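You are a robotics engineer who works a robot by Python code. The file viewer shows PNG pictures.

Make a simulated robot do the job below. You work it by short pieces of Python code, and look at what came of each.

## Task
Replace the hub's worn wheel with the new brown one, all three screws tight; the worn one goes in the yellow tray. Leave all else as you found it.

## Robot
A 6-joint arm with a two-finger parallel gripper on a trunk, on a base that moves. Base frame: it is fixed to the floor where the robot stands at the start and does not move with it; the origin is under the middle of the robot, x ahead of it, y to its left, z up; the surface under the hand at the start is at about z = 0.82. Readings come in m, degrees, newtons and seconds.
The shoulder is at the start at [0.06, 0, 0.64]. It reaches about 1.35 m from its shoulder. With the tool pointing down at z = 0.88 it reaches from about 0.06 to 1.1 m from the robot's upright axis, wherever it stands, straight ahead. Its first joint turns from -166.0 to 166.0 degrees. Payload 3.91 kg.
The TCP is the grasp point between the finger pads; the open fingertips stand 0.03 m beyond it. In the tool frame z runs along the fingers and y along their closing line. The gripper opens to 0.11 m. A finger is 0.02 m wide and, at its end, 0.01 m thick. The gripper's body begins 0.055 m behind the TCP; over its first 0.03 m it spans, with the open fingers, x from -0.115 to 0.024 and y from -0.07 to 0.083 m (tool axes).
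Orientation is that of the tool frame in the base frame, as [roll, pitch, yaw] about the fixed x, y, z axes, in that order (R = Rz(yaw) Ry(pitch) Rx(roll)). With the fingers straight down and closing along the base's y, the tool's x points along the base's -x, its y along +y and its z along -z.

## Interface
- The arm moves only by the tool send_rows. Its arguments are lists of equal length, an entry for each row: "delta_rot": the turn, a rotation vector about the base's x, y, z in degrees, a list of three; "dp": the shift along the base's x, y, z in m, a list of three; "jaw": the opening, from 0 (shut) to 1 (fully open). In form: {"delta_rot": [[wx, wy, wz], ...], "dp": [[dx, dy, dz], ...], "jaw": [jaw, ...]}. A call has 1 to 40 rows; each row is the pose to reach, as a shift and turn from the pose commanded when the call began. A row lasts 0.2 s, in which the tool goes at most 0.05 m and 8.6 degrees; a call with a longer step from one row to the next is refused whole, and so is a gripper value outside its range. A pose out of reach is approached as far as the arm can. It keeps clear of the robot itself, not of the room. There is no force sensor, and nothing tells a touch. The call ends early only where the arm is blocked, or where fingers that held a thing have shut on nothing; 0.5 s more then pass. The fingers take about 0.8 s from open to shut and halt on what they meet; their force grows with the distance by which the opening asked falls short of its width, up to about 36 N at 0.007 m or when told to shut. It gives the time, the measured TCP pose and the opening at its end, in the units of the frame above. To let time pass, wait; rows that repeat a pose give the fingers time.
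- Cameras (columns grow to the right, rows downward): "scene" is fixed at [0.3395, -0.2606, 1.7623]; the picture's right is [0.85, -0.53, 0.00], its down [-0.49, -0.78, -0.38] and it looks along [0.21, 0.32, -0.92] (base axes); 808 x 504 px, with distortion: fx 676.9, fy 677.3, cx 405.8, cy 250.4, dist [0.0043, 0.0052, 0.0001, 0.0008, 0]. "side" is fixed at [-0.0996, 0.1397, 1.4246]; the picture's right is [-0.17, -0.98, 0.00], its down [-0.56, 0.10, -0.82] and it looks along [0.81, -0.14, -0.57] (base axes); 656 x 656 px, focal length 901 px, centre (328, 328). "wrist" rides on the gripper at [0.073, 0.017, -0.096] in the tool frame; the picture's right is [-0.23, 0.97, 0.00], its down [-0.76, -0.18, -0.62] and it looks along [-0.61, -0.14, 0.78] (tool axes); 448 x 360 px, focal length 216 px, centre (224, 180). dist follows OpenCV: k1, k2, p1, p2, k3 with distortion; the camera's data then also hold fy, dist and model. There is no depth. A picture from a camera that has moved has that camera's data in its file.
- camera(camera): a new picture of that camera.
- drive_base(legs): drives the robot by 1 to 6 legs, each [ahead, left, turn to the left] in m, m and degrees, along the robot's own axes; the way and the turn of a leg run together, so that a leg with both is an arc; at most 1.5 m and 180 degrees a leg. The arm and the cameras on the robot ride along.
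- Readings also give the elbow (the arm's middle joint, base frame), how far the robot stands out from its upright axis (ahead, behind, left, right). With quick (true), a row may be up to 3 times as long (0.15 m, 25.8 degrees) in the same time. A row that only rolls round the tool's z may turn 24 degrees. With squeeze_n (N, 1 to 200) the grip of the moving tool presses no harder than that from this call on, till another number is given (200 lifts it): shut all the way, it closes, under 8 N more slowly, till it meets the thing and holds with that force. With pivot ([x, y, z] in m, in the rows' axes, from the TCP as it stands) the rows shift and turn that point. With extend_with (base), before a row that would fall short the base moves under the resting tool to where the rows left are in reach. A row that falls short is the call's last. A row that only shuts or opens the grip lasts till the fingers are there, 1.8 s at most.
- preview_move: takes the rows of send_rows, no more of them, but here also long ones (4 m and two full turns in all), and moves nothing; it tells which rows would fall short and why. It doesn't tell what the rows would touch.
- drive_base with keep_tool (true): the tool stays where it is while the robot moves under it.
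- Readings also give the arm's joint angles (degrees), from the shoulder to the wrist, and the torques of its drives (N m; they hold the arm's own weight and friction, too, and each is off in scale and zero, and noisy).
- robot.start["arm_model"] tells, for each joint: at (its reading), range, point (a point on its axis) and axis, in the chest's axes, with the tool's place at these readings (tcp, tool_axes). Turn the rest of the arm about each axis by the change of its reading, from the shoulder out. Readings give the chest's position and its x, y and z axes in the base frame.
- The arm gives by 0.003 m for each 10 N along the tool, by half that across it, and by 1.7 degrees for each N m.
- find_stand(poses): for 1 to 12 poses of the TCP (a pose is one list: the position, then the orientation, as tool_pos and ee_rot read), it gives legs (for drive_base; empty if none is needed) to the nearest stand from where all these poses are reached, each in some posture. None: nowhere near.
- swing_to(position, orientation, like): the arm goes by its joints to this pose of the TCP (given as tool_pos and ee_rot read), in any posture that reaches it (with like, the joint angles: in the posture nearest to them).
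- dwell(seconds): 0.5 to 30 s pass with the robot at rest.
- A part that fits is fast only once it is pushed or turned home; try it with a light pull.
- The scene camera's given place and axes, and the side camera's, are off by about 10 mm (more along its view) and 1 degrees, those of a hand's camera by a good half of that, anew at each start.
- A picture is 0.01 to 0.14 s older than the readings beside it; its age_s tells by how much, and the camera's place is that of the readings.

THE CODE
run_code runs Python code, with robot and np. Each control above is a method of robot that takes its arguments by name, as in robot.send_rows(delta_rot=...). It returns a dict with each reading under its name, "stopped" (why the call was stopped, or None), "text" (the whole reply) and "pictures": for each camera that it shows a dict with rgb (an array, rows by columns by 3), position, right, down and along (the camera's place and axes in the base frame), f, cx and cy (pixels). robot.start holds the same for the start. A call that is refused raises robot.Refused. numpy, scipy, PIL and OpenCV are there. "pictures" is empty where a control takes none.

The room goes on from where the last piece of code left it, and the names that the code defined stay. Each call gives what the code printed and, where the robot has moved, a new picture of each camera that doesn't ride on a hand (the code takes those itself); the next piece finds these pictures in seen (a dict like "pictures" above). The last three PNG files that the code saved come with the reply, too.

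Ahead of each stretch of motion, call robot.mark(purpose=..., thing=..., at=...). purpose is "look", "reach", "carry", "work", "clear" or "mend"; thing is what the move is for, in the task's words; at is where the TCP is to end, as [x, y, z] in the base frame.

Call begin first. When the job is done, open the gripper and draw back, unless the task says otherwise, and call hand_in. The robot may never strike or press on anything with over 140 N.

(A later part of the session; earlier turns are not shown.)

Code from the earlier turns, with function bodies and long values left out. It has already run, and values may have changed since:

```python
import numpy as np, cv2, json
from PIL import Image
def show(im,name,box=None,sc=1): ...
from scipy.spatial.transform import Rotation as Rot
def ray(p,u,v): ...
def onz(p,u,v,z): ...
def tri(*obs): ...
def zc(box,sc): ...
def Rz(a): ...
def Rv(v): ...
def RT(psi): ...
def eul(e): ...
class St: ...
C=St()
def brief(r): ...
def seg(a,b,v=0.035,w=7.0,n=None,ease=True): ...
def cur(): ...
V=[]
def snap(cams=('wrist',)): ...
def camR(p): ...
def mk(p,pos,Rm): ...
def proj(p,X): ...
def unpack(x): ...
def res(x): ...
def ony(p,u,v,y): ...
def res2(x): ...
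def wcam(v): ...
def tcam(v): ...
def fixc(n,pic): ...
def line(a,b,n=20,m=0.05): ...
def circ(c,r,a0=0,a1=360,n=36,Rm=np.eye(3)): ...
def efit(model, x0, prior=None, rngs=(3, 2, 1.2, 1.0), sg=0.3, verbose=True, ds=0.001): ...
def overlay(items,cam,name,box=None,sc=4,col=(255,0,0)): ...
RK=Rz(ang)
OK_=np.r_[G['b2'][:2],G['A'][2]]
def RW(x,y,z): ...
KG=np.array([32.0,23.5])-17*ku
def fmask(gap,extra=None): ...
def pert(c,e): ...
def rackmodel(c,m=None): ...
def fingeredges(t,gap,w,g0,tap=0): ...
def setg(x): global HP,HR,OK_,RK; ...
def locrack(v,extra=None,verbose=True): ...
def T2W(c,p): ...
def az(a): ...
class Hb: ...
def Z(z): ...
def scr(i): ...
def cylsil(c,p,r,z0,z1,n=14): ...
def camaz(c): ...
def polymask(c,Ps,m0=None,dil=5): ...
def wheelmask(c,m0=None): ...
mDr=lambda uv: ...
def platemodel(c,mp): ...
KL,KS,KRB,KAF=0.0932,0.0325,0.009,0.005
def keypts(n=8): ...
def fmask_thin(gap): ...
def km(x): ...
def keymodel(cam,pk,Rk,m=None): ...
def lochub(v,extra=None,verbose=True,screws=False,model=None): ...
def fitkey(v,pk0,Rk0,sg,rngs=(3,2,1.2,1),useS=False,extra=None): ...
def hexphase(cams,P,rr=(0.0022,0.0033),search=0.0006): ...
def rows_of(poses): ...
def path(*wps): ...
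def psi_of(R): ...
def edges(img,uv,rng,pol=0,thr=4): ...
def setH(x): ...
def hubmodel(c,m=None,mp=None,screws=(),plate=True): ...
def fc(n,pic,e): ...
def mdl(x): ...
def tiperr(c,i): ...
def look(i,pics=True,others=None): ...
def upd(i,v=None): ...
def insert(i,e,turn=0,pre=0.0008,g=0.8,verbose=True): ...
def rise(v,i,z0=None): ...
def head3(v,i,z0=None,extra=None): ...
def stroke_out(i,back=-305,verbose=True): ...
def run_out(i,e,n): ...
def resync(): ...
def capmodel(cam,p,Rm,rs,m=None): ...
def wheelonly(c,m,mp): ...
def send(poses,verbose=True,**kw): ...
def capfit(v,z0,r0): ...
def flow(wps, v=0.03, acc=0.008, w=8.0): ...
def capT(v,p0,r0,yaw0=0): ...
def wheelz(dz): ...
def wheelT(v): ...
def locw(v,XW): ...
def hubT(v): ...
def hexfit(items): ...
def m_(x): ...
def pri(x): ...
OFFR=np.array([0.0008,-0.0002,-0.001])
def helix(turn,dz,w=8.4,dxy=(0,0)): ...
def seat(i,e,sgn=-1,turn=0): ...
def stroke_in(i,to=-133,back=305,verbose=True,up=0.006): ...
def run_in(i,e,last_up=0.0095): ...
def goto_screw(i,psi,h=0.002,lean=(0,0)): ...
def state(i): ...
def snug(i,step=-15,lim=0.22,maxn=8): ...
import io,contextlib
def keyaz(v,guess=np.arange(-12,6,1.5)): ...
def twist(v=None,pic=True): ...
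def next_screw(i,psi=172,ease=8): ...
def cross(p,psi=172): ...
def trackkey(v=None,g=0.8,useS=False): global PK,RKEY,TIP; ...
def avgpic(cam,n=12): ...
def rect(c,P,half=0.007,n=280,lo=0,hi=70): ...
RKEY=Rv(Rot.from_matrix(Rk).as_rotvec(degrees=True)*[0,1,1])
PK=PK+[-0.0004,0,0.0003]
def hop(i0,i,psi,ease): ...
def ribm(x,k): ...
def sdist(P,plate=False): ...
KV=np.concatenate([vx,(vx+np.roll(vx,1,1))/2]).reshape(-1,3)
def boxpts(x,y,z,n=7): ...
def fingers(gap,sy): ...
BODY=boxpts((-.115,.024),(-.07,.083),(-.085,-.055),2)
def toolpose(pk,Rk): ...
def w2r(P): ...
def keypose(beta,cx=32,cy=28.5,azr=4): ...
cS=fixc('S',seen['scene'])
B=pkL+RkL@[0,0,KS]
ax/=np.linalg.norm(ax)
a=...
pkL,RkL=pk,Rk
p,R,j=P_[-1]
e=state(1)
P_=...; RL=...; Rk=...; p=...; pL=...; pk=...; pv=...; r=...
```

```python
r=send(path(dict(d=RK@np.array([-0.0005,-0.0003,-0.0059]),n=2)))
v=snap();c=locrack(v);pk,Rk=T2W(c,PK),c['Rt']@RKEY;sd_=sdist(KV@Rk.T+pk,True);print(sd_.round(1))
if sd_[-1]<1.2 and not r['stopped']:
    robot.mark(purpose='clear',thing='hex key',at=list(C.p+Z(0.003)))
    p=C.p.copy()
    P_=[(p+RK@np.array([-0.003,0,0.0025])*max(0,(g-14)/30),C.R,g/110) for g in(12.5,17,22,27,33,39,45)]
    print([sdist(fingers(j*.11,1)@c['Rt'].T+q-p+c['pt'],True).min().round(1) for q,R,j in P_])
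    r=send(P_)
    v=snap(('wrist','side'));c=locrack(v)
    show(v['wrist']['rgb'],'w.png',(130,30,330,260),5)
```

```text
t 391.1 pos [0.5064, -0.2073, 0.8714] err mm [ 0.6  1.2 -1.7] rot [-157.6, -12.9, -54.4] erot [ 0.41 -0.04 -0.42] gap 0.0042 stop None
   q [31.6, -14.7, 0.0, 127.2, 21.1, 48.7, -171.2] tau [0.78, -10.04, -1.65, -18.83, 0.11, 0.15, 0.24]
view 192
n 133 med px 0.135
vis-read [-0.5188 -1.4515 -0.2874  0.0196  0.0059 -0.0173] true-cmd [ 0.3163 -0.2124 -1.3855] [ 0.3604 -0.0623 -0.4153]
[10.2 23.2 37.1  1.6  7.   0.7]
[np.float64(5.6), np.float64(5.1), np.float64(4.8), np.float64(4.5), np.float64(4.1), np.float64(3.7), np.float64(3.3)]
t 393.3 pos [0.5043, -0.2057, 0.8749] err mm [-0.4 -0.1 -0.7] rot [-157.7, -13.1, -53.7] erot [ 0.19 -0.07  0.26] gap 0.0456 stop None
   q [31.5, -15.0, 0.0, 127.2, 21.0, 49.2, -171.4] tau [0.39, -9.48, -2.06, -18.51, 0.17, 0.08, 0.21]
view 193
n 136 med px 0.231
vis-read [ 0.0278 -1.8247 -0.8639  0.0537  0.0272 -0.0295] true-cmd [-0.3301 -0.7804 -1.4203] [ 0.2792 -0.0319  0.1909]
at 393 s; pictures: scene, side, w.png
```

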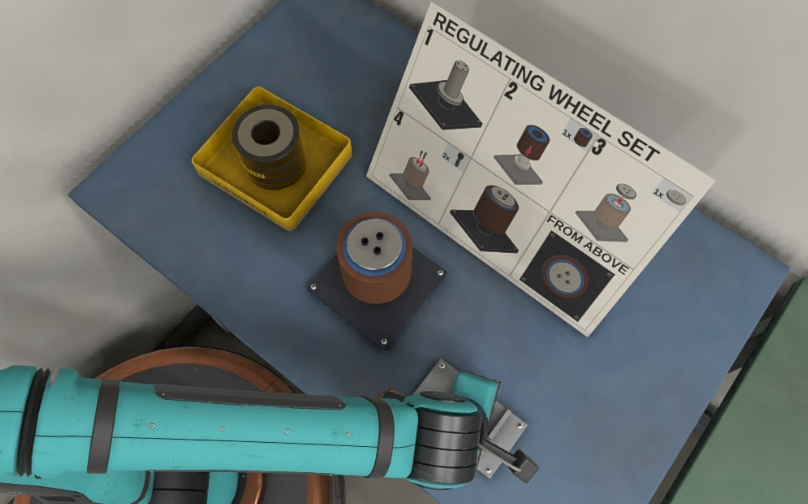

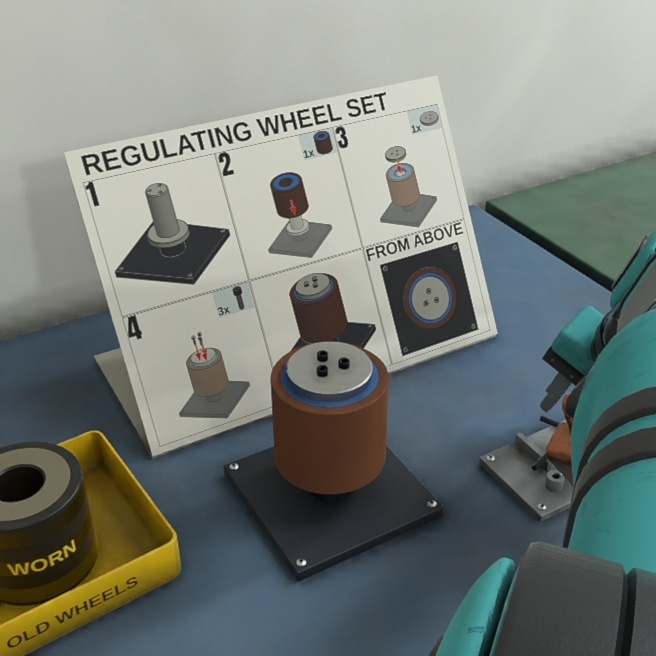

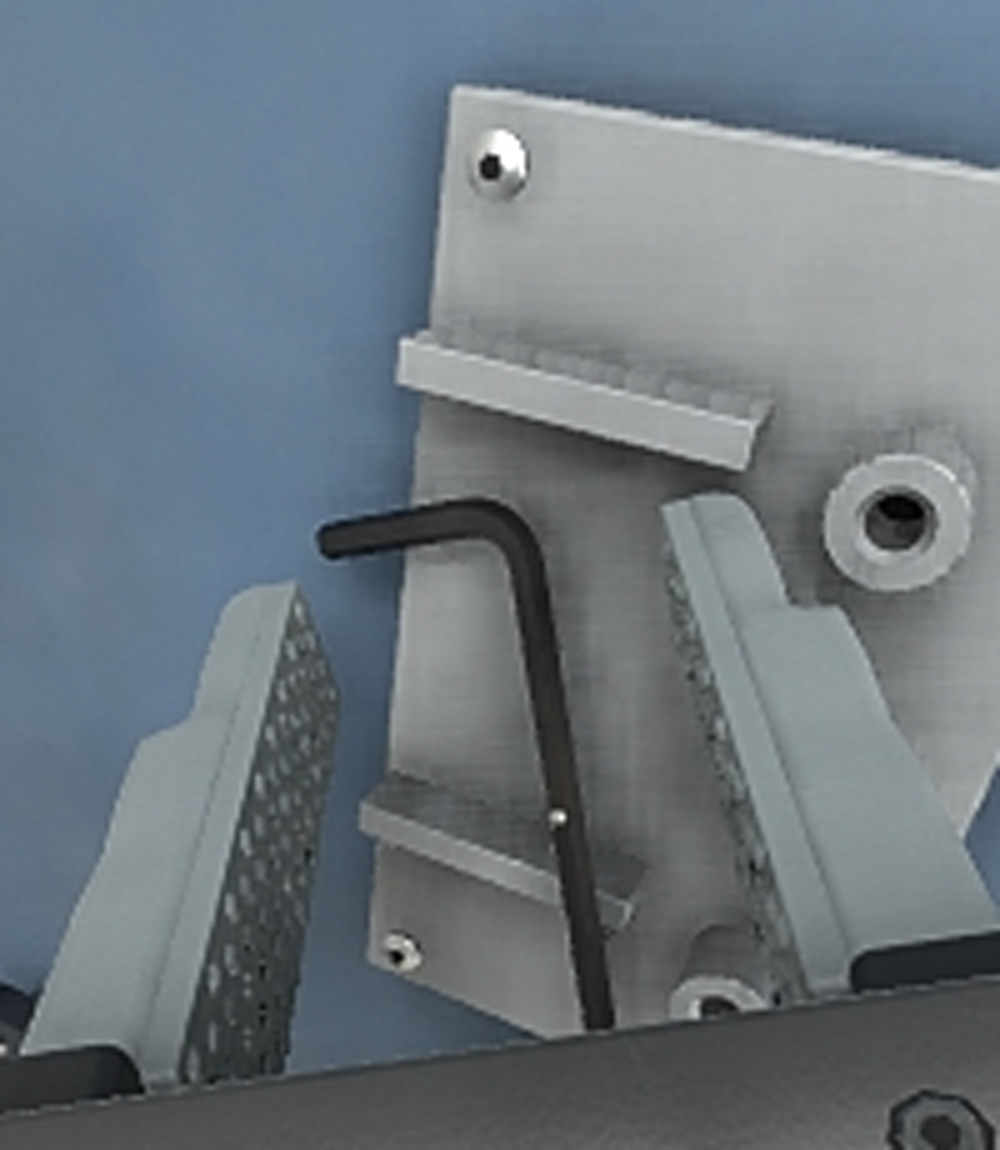

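```python
pk0=RW(32,23.5,2.5);Rk0=np.c_[-az(117.7),[0,0,-1],az(27.7)]
cD=fixc('D',v['side']);mw=fmask(v['gap'])
pc=onz(c,130+525/5,30+505/5,OK_[2]+0.003);pr=onz(c,130+583/5,30+900/5,OK_[2]+0.015);print(w2r(pc),w2r(pr))
u=(pr-pc)/np.linalg.norm(pr-pc);s=np.cross(u,[0,0,1]);s/=np.linalg.norm(s);Rk1=np.c_[-u,np.cross(s,-u),s]
def m_(x): return keymodel(c,pc+x[:3]*1e-3,Rk1@Rv(x[3:]),lambda uv:uv[:,1]<232)+keymodel(cD,pc+x[:3]*1e-3,Rk1@Rv(x[3:]),lambda uv:(uv[:,0]<545)&(uv[:,1]>457))
x=efit(m_,np.zeros(6),lambda x:x/np.array([5,5,0.4,2,5,3]));pkN,RkN=pc+x[:3]*1e-3,Rk1@Rv(x[3:])
com=np.array([-0.0356,0,0.0044])
print(w2r(pkN),w2r(pkN+RkN@[-KL,0,0]),w2r(pkN+RkN@[0,0,KS]),sdist(KV@RkN.T+pkN,True).round(1))
print('shift corner',np.linalg.norm(pkN-pk0),'com',np.linalg.norm(pkN+RkN@com-pk0-Rk0@com),'turn',Rot.from_matrix(Rk0.T@RkN).as_rotvec(degrees=True),np.degrees(Rot.from_matrix(Rk0.T@RkN).magnitude()))
overlay(m_(x)+keymodel(c,pk0,Rk0),c,'w.png',(170,90,330,250),6)
cS0=fixc('S',robot.start['pictures']['scene']);overlay(keymodel(cS0,pk0,Rk0),cS0,'a.png',(395,350,535,485),7)
overlay(keymodel(V[5]['c'],pk0,Rk0),V[5]['c'],'b.png',(130,30,330,250),5);print(KG,w2r(KG))
```

```text
[25.9873 47.5611  3.    ] [-27.6048  24.1955  15.    ]
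n 119 med px 0.124
[25.4599 48.914   3.0316] [-57.5257  11.2166  22.4876] [12.2582 78.5881  4.218 ] [ 8.5 23.1 39.7  0.3 15.8  0.6]
shift corner 0.026247376439206653 com 0.017941453233142196 turn [  0.358  -16.4329  12.2721] 20.51275649530521
Traceback (most recent call last):
  File "code130", line 12, in <module>
    overlay(keymodel(V[5]['c'],pk0,Rk0),V[5]['c'],'b.png',(130,30,330,250),5);print(KG,w2r(KG))
                                                                                       ~~~^^^^
  File "code126", line 2, in w2r
    def w2r(P): return (np.asarray(P)-OK_)@RK*1e3
                        ~~~~~~~~~~~~~^~~~
ValueError: operands could not be broadcast together with shapes (2,) (3,)
at 393 s; pictures: w.png, a.png, b.png
```

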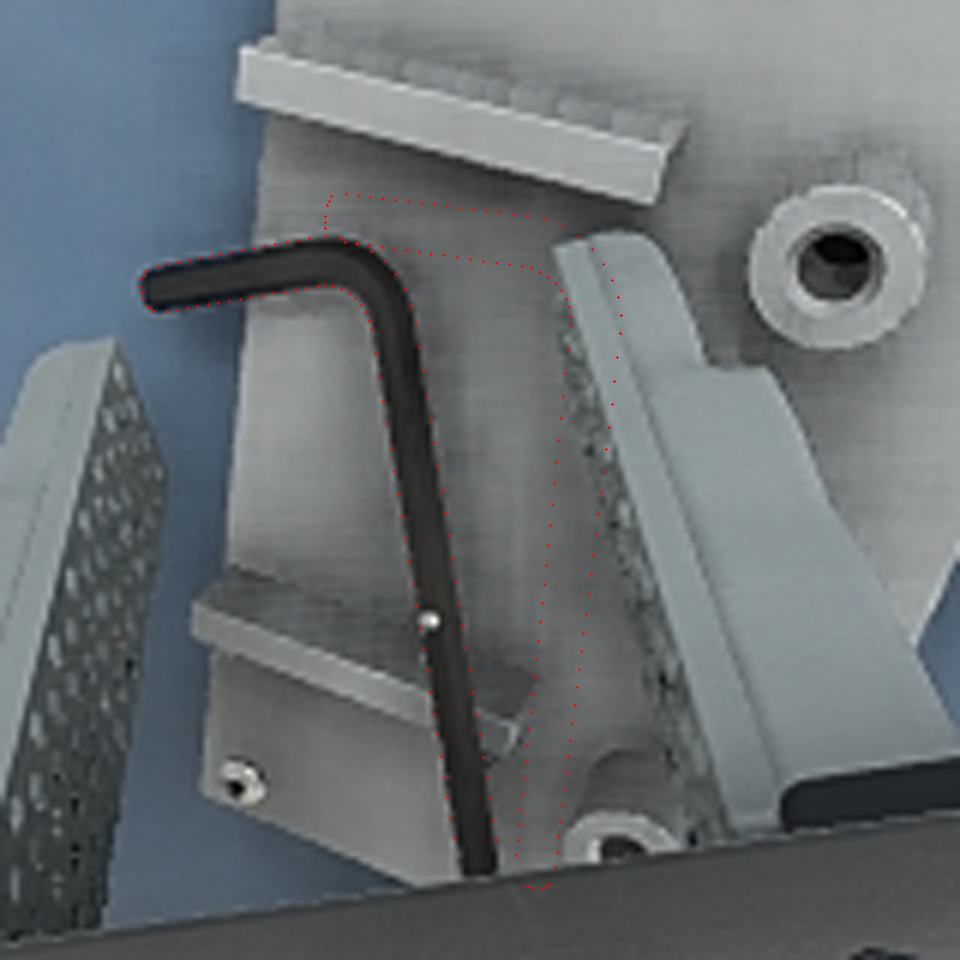

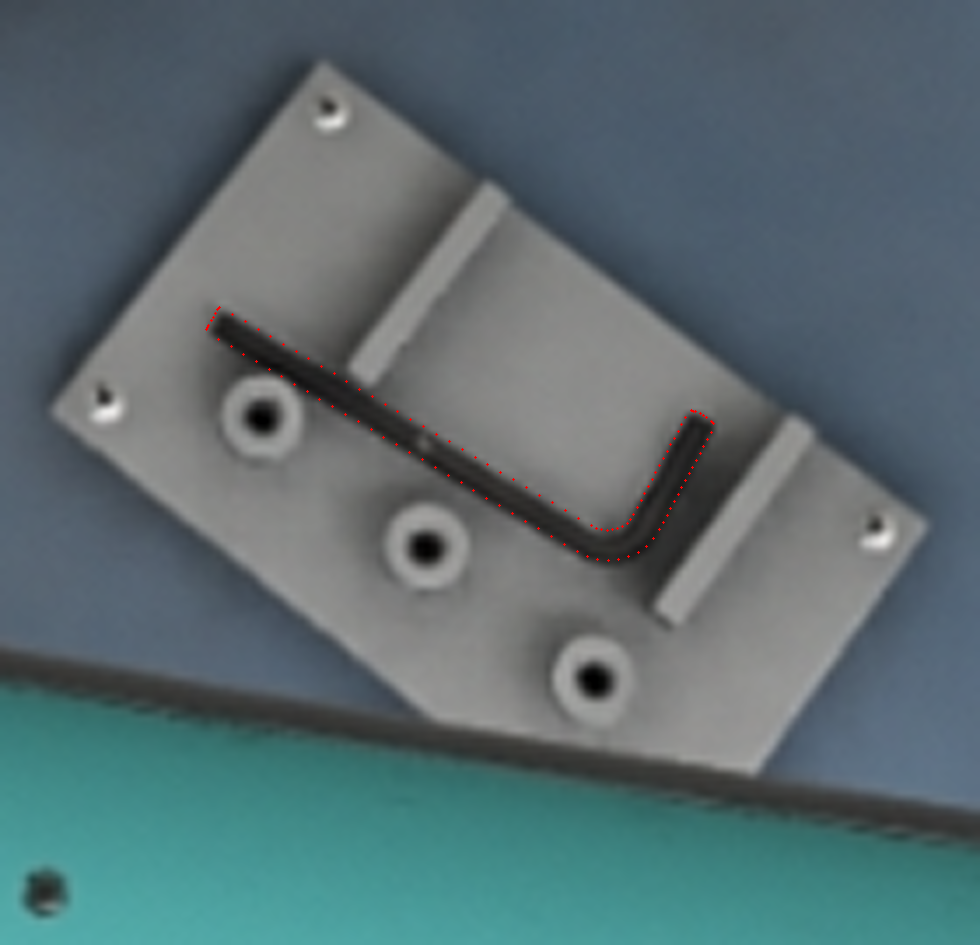

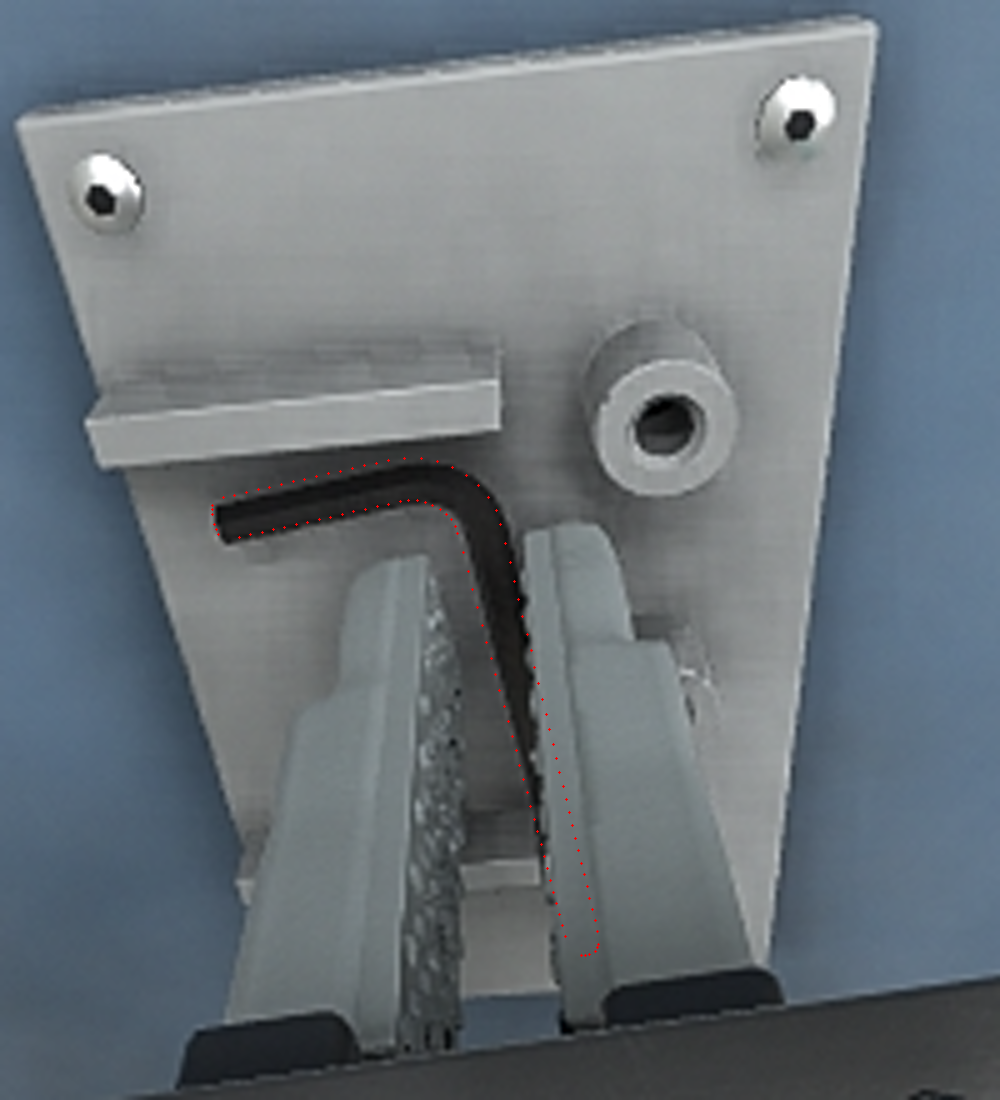

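```python
K2T=np.array([[1.,0,0],[0,0,1],[0,-1,0]])   # columns: tool axes in the key frame
GK=np.array([-0.0175,-0.0275,0])
def flat(cx,cy,a): return RW(cx,cy,2.5),np.c_[-az(110+a),[0,0,-1],az(20+a)]
for a in(5,6,7.7):
    b=max((sdist(KV@flat(33.5,cy,a)[1].T+flat(33.5,cy,a)[0]).min(),cy) for cy in np.arange(15,26,.25));pk,Rk=flat(33.5,b[1],a)
    print(a,np.round(b,2),sdist(KV@Rk.T+pk).round(1),[sdist(fingers(g,1)@(Rk@K2T).T+pk+Rk@GK+Z(.0012)).round(1) for g in(.005,.012)])
pG=pkN+RkN@GK;RG=RkN@K2T;off=np.array([0.0005,-0.0003,-0.0014])
robot.mark(purpose='mend',thing='hex key, which settled askew on the rack',at=list(pG))
hov=pG-off-RG[:,2]*0.008;from scipy.spatial.transform import Slerp
S=Slerp([0,1],Rot.from_matrix([C.R,RG]));n=7;P_=[]
for i in range(1,n+1):
    t=i/n;P_.append((C.p+(hov-C.p)*t+Z(0.012*np.sin(np.pi*t)),S(t).as_matrix(),C.j+(0.14-C.j)*t))
from scipy.spatial import cKDTree
T=cKDTree(KV@RkN.T+pkN);ok=True
for p,R,j in P_+[(pG-off,RG,0.12)]:
    F=np.r_[fingers(j*.11,1),fingers(j*.11,-1)]@R.T+p+off;a,b=sdist(F,True).min(),T.query(F)[0].min()*1e3;print(round(a,1),round(b,1));ok&=(a>0.5 and b>1)
pv=robot.preview_move(**rows_of(P_));print(pv['text'],np.degrees(Rot.from_matrix(RG@C.R.T).magnitude()))
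if ok and 'every row' in pv['text']:
    r=send(P_);v=snap(('wrist','side'));c=locrack(v);print('to go (tool)',(pG-c['pt'])@c['Rt']*1e3)
    overlay(rackmodel(c)+keymodel(c,pkN,RkN),c,'w.png',(170,90,330,250),6);
```

```text
5 [ 1.58 19.  ] [ 1.6  5.1 11.8  1.6  5.6] [array([38.7,  0.3,  6. , 33.3, 15.2]), array([38.7, -0.5,  4.8, 34.2, 15.8])]
6 [ 1.39 20.25] [ 1.6  5.7 12.8  1.4  5.8] [array([39. ,  0.9,  5.8, 33.3, 15. ]), array([39. , -0. ,  4.8, 34.2, 15.3])]
7.7 [ 1.21 22.25] [ 1.3  6.7 14.4  1.2  6. ] [array([39.6,  2. ,  5.4, 33.4, 14.6]), array([39.6,  0.8,  5. , 34.2, 14.6])]
5.1 16.6
8.9 17.3
11.5 17.5
12.6 16.6
12.5 14.1
12.8 10.3
8.3 5.8
0.6 3.3
every row is in reach 33.09459626684392
t 395.2 pos [0.5154, -0.2029, 0.8676] err mm [-0.4  1.  -2.1] rot [-177.8, 11.9, -45.5] erot [-0.06 -0.15  0.07] gap 0.0156 stop None
   q [26.6, -3.6, 0.0, 115.8, 6.1, 78.3, -162.6] tau [1.12, -20.46, -1.92, -17.7, -0.04, 0.7, 0.17]
view 194
n 118 med px 0.133
vis-read [-0.1392 -0.2092 -0.428  -0.0947  0.0121  0.0617] true-cmd [-0.1444  1.1572 -2.2136] [-0.1351 -0.1712  0.0629]
to go (tool) [1.2628 0.5213 6.8775]
at 395 s; pictures: scene, side, w.png
```

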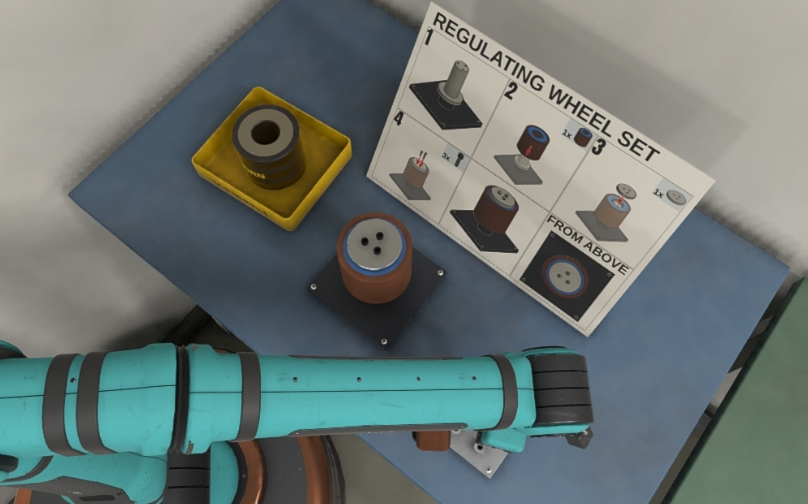

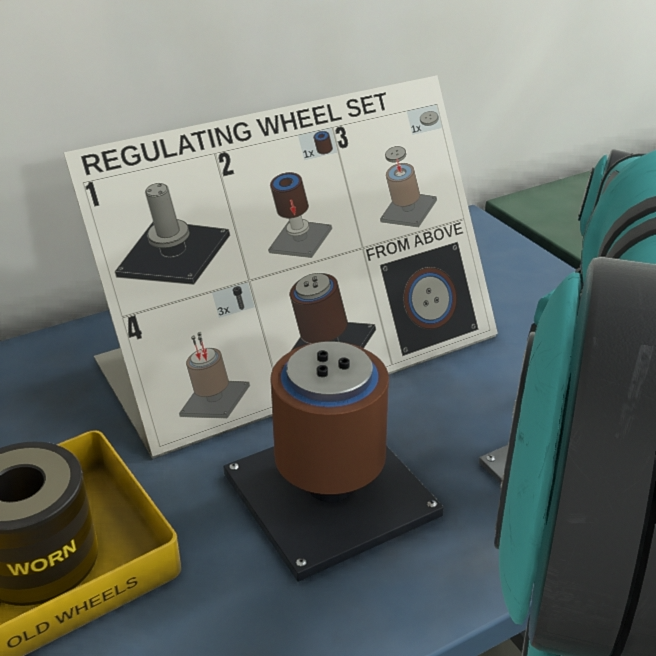

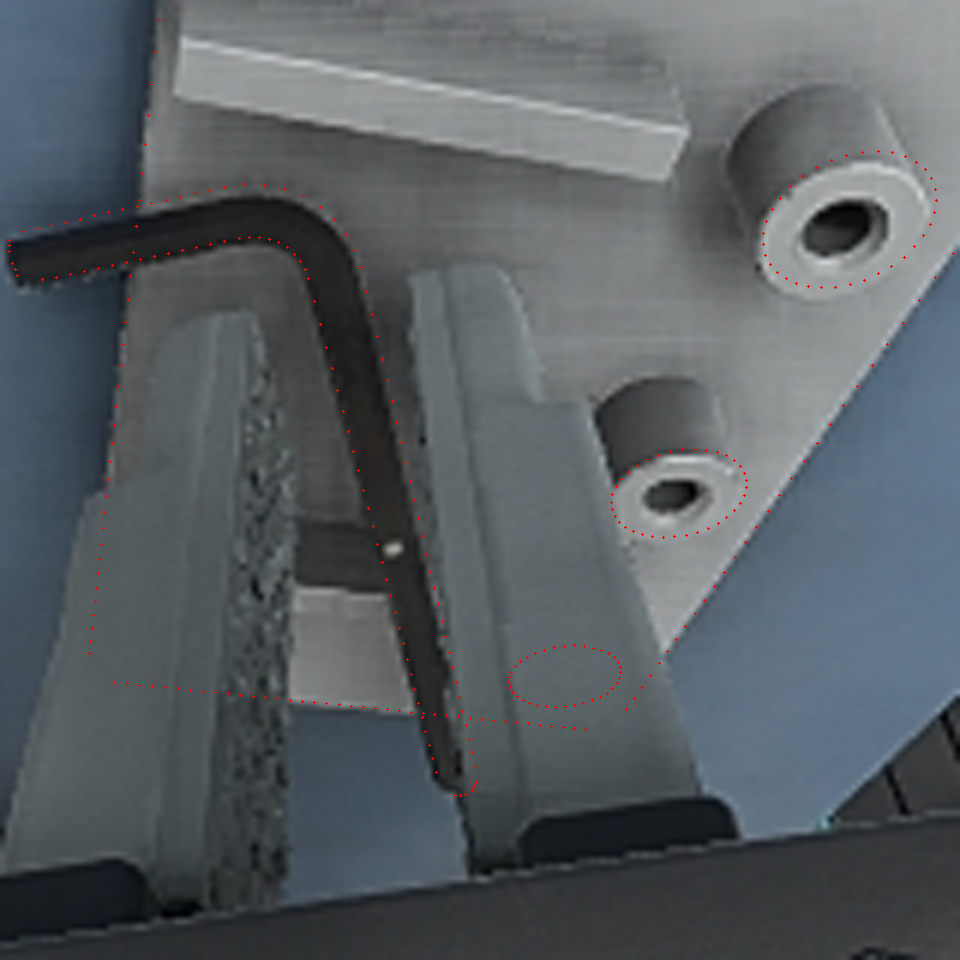

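```python
def locrack(v,extra=None,verbose=True):
    c=wcam(v);m=fmask(v['gap'],extra);best=None
    for x0 in [(0,0,0),(1.5,0,0),(-1.5,0,0),(0,1.5,0),(0,-1.5,0),(1.2,-1.5,-.5)]:
        with contextlib.redirect_stdout(io.StringIO()) as f:
            x=efit(lambda x:rackmodel(pert(c,x),m),np.r_[x0,0,0,0],lambda x:x/np.array([1.5,1.5,1.5,.08,.08,.08]))
        w=f.getvalue().split();sc=int(w[1])/(0.3+float(w[4]))
        if best is None or sc>best[0]: best=(sc,x,w)
    c=pert(c,best[1]);v['c']=c
    if verbose: print(best[2],'vis-read',best[1].round(2),'true-cmd',((c['pt']-v['cp'])*1e3).round(2),Rot.from_matrix(c['Rt']@v['cR'].T).as_rotvec(degrees=True).round(2))
    return c
c=locrack(v);d=pG-c['pt'];print('to go (tool)',d@c['Rt']*1e3)
overlay(rackmodel(c)+keymodel(c,pkN,RkN),c,'a.png',(170,90,330,250),5)
r=send(path(dict(d=d,j=0.115,n=2),dict(n=1),dict(j=0,n=1)))
v=snap();c=locrack(v);PK=(pkN-c['pt'])@c['Rt'];RKEY=c['Rt'].T@RkN;print(PK*1e3,Rot.from_matrix(RKEY@K2T).as_rotvec(degrees=True))
if 0.0035<r['finger_gap']<0.0062:
    PK[1]=-0.00015
    pkF,RkF=flat(34.5,22.0,7.3);pF,RF=toolpose(pkF,RkF)
    robot.mark(purpose='carry',thing='hex key to its place on the rack',at=list(pF))
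    r=send(path(dict(d=Z(0.008),n=1),dict(p=pF-off+Z(0.019),R=RF,n=4)))
    v=snap(('wrist','side'));c=locrack(v)
    pk,Rk=fitkey(v,PK,RKEY,[.7,.1,.7,6,2,.6],rngs=(5,3,2,1))
    overlay(rackmodel(c)+keymodel(c,T2W(c,pk),c['Rt']@Rk),c,'w.png',(150,70,310,240),6)
    cD=fixc('D',v['side']);overlay(keymodel(cD,T2W(c,pk),c['Rt']@Rk),cD,'b.png',(480,410,600,520),7)
```

```text
['n', '134', 'med', 'px', '0.126'] vis-read [ 0.73 -2.04  0.03  0.02  0.01 -0.03] true-cmd [ 0.72 -0.68 -1.76] [-0.02 -0.18 -0.02]
to go (tool) [-0.508  -0.1012  7.7396]
t 396.4 pos [0.5145, -0.2009, 0.8614] err mm [-0.1  1.2 -0.8] rot [-177.8, 12.0, -45.5] erot [ 0.01 -0.08  0.07] gap 0.0047 stop None
   q [26.5, -3.4, 0.0, 116.5, 6.2, 77.5, -162.6] tau [0.88, -20.7, -2.26, -17.71, -0.08, 0.64, 0.15]
view 195
['n', '146', 'med', 'px', '0.129'] vis-read [ 1.04 -1.59 -0.84  0.06  0.07 -0.08] true-cmd [ 0.85 -0.76 -2.04] [ 0.09 -0.05 -0.06]
[17.3075  0.0615 27.2435] [-0.11    0.0303 -0.0376]
t 398.0 pos [0.4943, -0.213, 0.876] err mm [ 1.1 -0.7 -1.1] rot [-179.7, 0.1, -63.0] erot [ 0.15 -0.14 -0.26] gap 0.0047 stop None
   q [26.3, -9.1, 0.0, 119.8, 0.4, 69.1, -143.6] tau [0.61, -15.48, -2.17, -18.77, -0.04, 0.58, 0.13]
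view 196
['n', '129', 'med', 'px', '0.126'] vis-read [ 0.28 -1.05  0.21 -0.1   0.06  0.02] true-cmd [ 1.41 -0.48 -1.28] [ 0.06 -0.15 -0.08]
n 49 med px 0.167
corner [17.67 -0.09 27.55] rot [90.73  0.71 -0.09] tip [ 17.9  -32.59  27.14] sd [0.23 0.1  0.49 1.13 1.26 0.5 ]
at 398 s; pictures: scene, side, a.png, w.png, b.png
```

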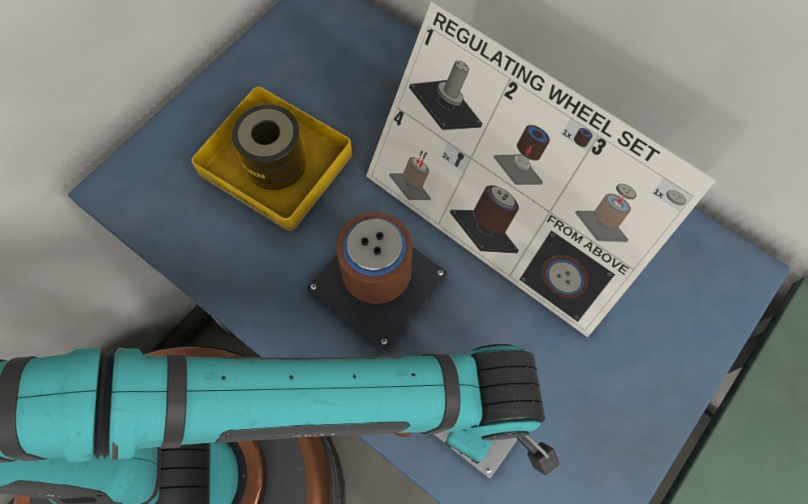

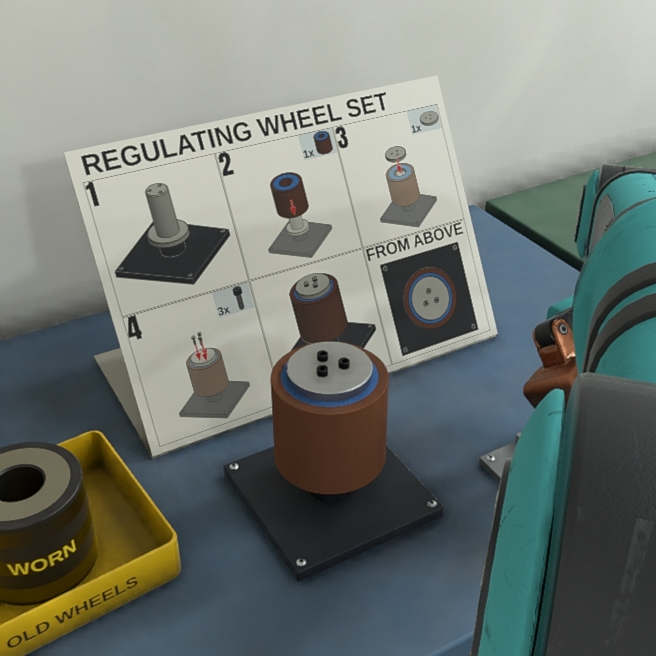

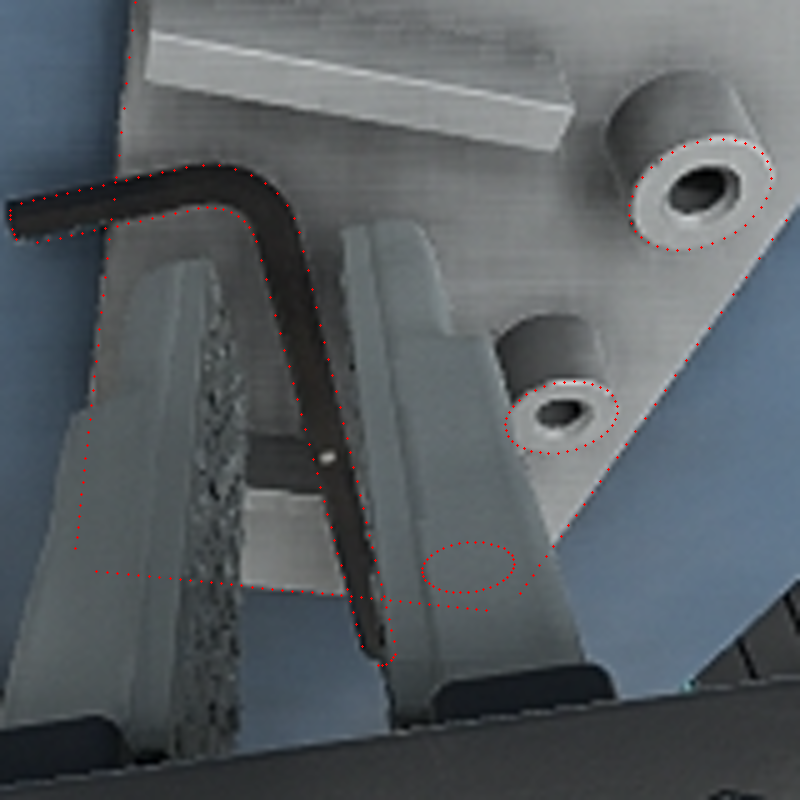

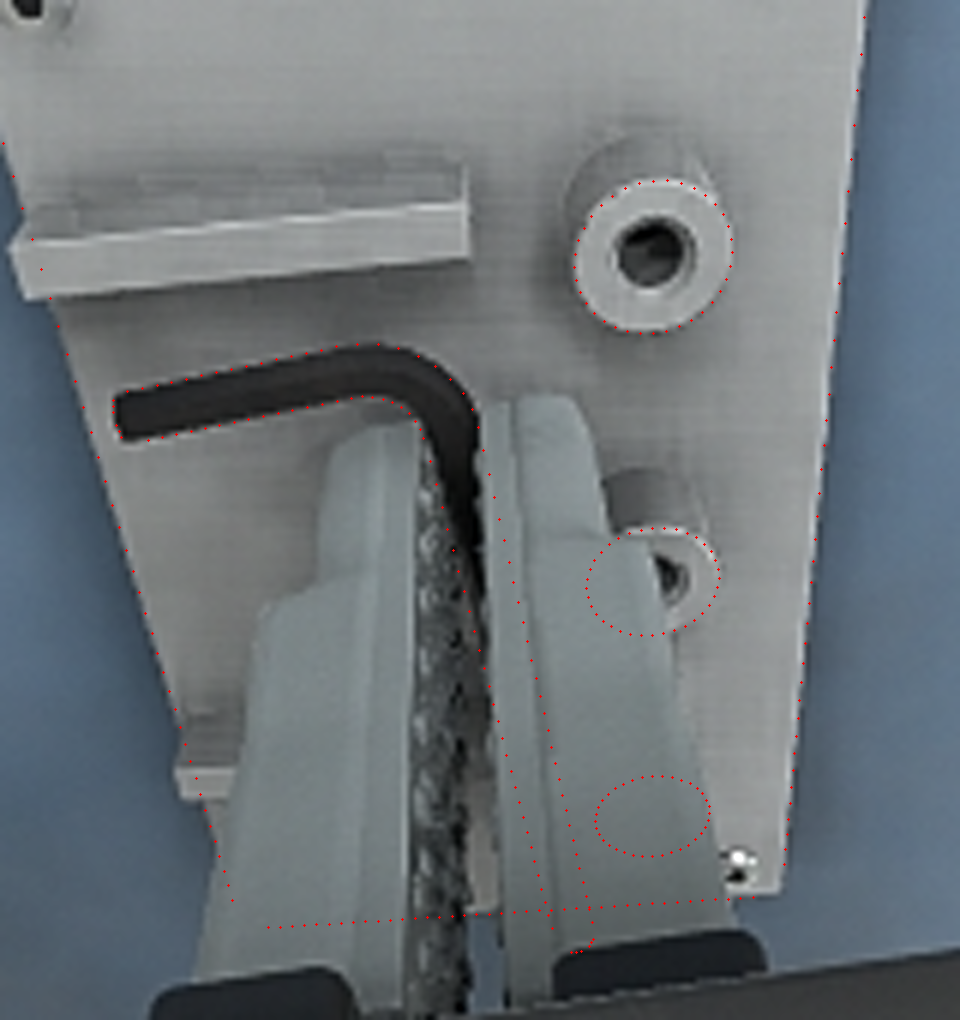

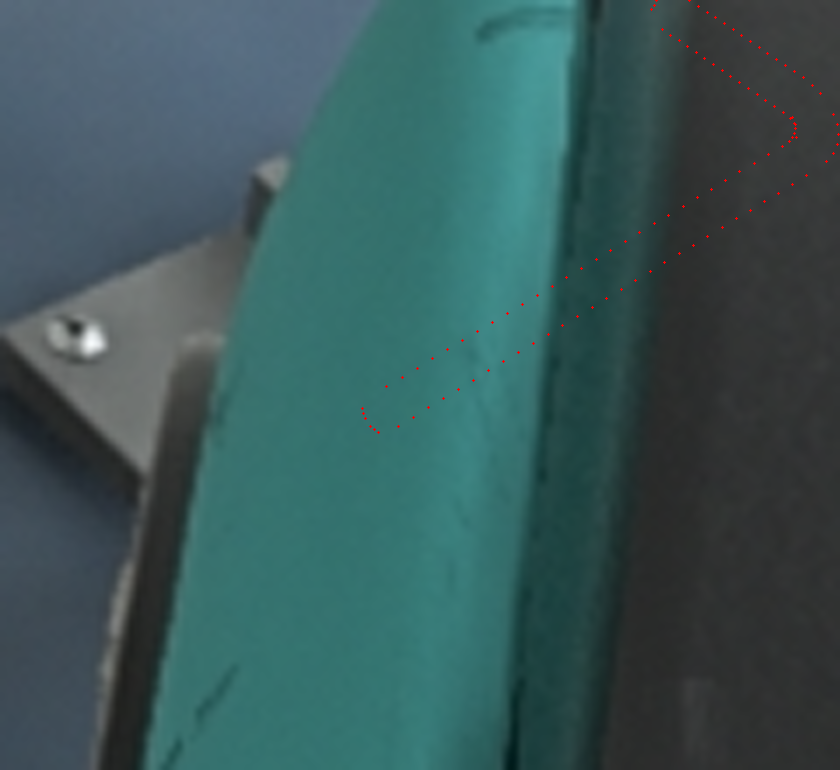

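```python
d=pkF-T2W(c,PK);print(d*1e3)
dz=d[2]+0.0017
r=send(path(dict(d=[d[0]*0.9,d[1]*0.9,-0.004],n=1),dict(d=Z(dz+0.004),n=3)))
v=snap();c=locrack(v);pk,Rk=fitkey(v,PK,RKEY,[.7,.1,.7,6,4,.6],rngs=(5,3,2,1))
sk=sdist(KV@(c['Rt']@RKEY).T+T2W(c,PK),True);sf=sdist(fingers(.005,1)@c['Rt'].T+c['pt'],True);print(sk.round(1),sf.round(1))
overlay(rackmodel(c)+keymodel(c,T2W(c,PK),c['Rt']@RKEY),c,'a.png',(150,70,310,240),5)
if sk[-1]<3 and np.degrees(Rot.from_matrix(Rk@RKEY.T).magnitude())<4 and not r['stopped']:
    robot.mark(purpose='clear',thing='hex key',at=list(C.p+Z(0.03)))
    p=C.p.copy();s=az(27.3)
    r=send([(p,C.R,0.11),(p+s*0.0015+Z(0.008),C.R,0.11),(p+s*0.0015+Z(0.03),C.R,0.11)])
    v=snap();c=locrack(v)
    overlay(rackmodel(c)+keymodel(c,pk0,Rk0),c,'w.png',(150,50,310,220),6)
```

```text
[ -0.965    0.1624 -19.1292]
t 399.1 pos [0.493, -0.2125, 0.8593] err mm [ 0.6 -0.3 -0.3] rot [-179.6, 0.1, -62.7] erot [ 0.19 -0.23  0.04] gap 0.0047 stop None
   q [26.3, -8.6, 0.0, 121.3, 0.4, 67.1, -143.7] tau [0.3, -16.01, -1.92, -18.38, -0.13, 0.54, 0.14]
view 197
['n', '125', 'med', 'px', '0.142'] vis-read [ 0.41 -1.57 -0.88 -0.09  0.07 -0.03] true-cmd [ 1.41 -0.73 -1.66] [ 0.12 -0.17 -0.01]
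n 41 med px 0.164
corner [17.97 -0.09 27.75] rot [91.21 -0.12 -0.08] tip [ 17.9  -32.58  27.06] sd [0.23 0.1  0.48 1.06 2.18 0.5 ]
[ 1.5  6.6 13.6  1.2  4.7  1.3] [40.9  3.   4.8 34.8 13.2 -0. ]
t 400.4 pos [0.4946, -0.2101, 0.8897] err mm [0.9 1.4 0.1] rot [-179.7, 0.2, -62.8] erot [ 0.24 -0.09 -0.06] gap 0.0117 stop None
   q [26.2, -9.3, 0.0, 118.7, 0.4, 70.5, -143.6] tau [0.46, -14.48, -2.04, -18.44, -0.12, 0.53, 0.19]
view 198
['n', '124', 'med', 'px', '0.239'] vis-read [ 0.38 -2.06 -1.06 -0.02  0.03 -0.06] true-cmd [ 1.51 -0.73 -0.9 ] [ 0.23 -0.11 -0.03]
at 400 s; pictures: scene, side, a.png, w.png
```

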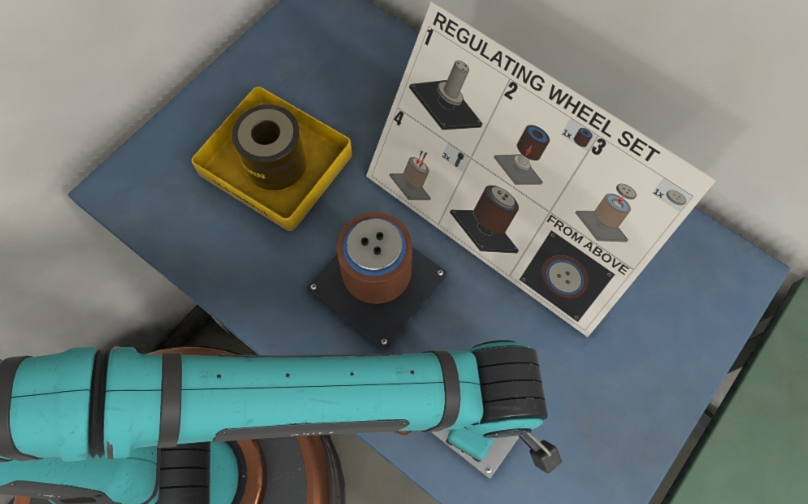

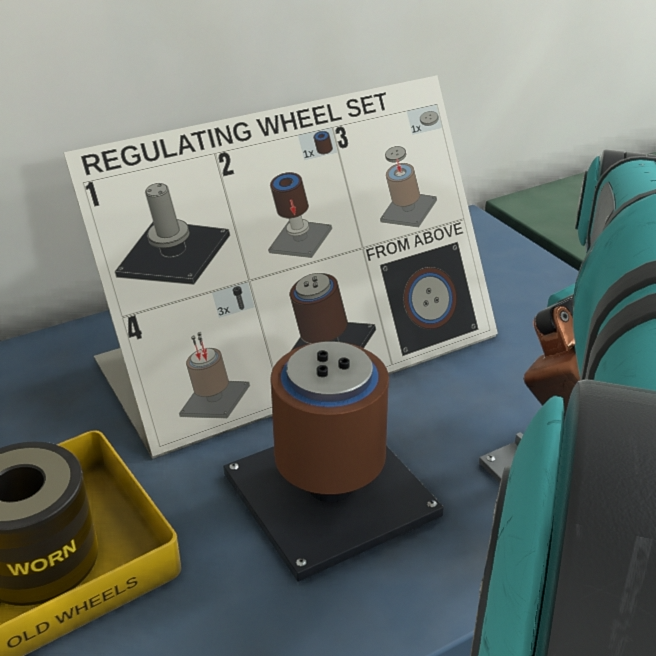

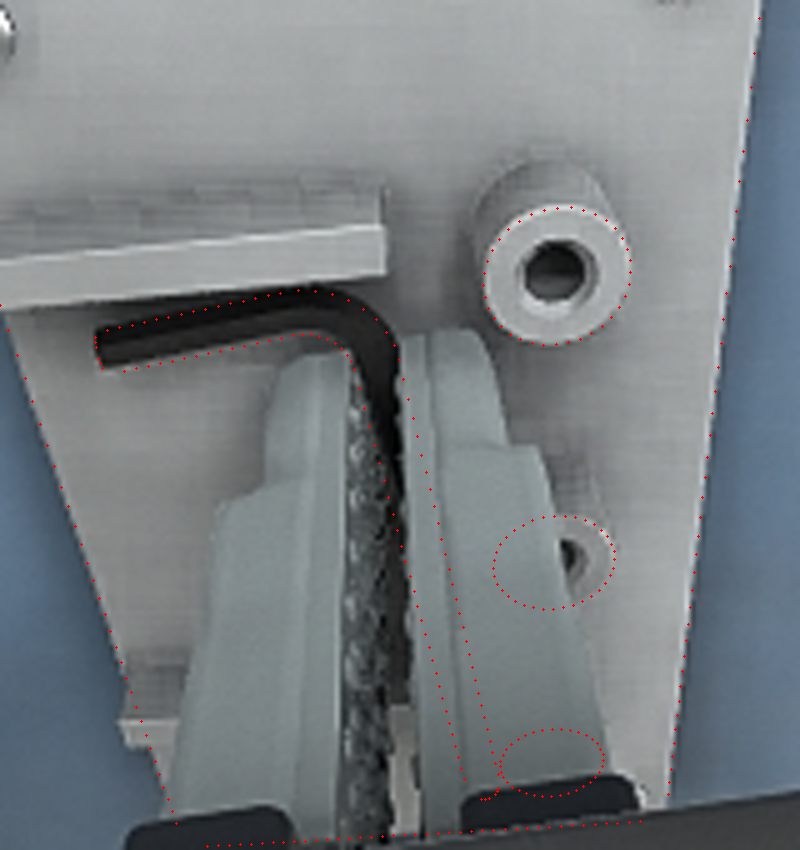

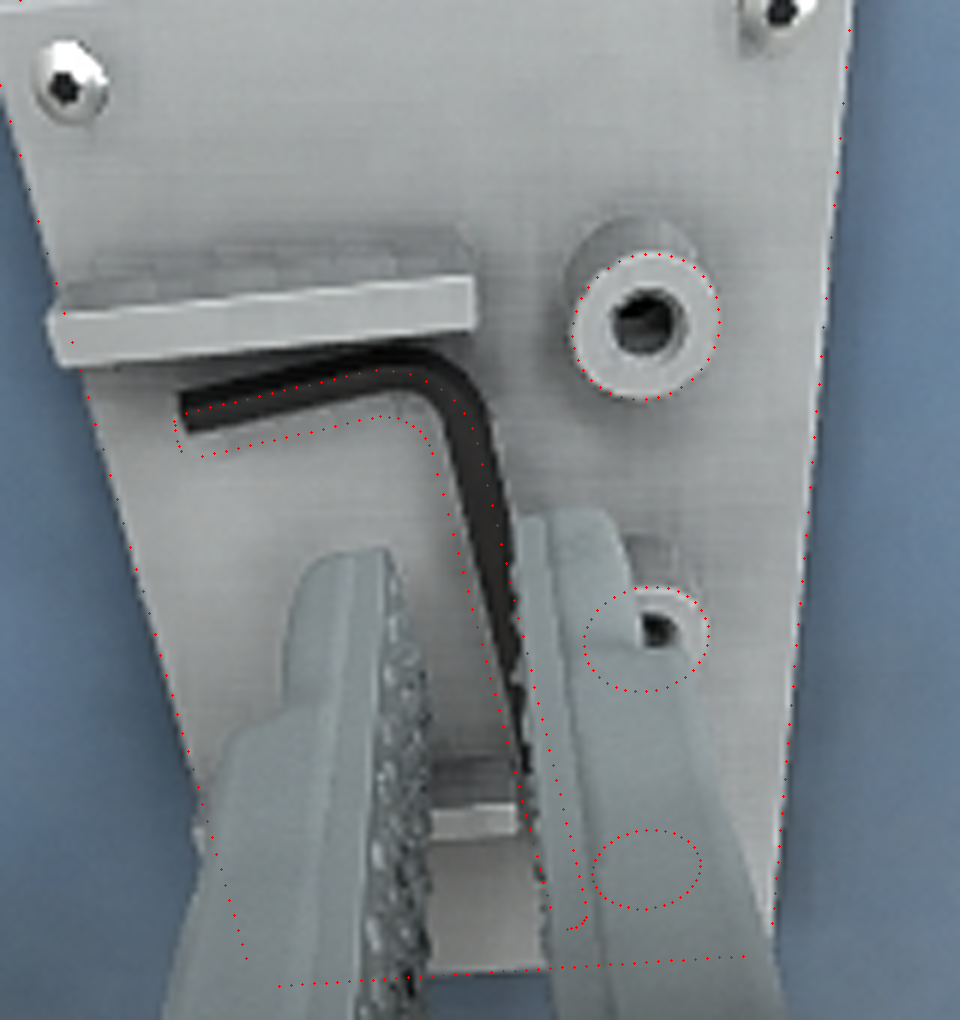

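```python
pE=np.array([0.47,-0.26,1.08])
robot.mark(purpose='clear',thing='hex key and hub',at=list(pE))
r=send(flow([(C.p+Z(0.05),117.3,0.45),(pE,117.3,1)],v=0.045,acc=0.018))
v=snap(('wrist','side','scene'))
Image.fromarray(np.vstack([robot.start['pictures']['scene']['rgb'],v['scene']['rgb']])).save('a.png')
z=lambda im:cv2.resize(im[320:590,210:450],None,fx=3.5,fy=3.5,interpolation=cv2.INTER_CUBIC)
Image.fromarray(np.hstack([z(robot.start['pictures']['side']['rgb']),z(v['side']['rgb'])])).save('b.png')
show(v['wrist']['rgb'],'w.png',None,2.5)
print([rise(v,i,z0=0) for i in range(3)],[rise({'side':robot.start['pictures']['side']},i,z0=0) for i in range(3)])
```

```text
t 402.7 pos [0.4707, -0.2607, 1.0797] err mm [ 0.7 -0.7 -0.3] rot [179.9, 0.0, -62.8] erot [-0.05  0.09 -0.1 ] gap 0.109 stop None
   q [32.4, -10.4, 0.0, 99.6, 0.0, 90.9, -149.8] tau [1.16, -14.5, -2.06, -18.55, -0.19, 0.43, 0.14]
view 199
[array([-0.24,  0.11]), array([-0.2 ,  0.06]), array([-0.17,  0.02])] [array([-0.07,  0.12]), array([-0.05,  0.09]), array([-0.04,  0.03])]
at 403 s; pictures: scene, side, a.png, b.png, w.png
```

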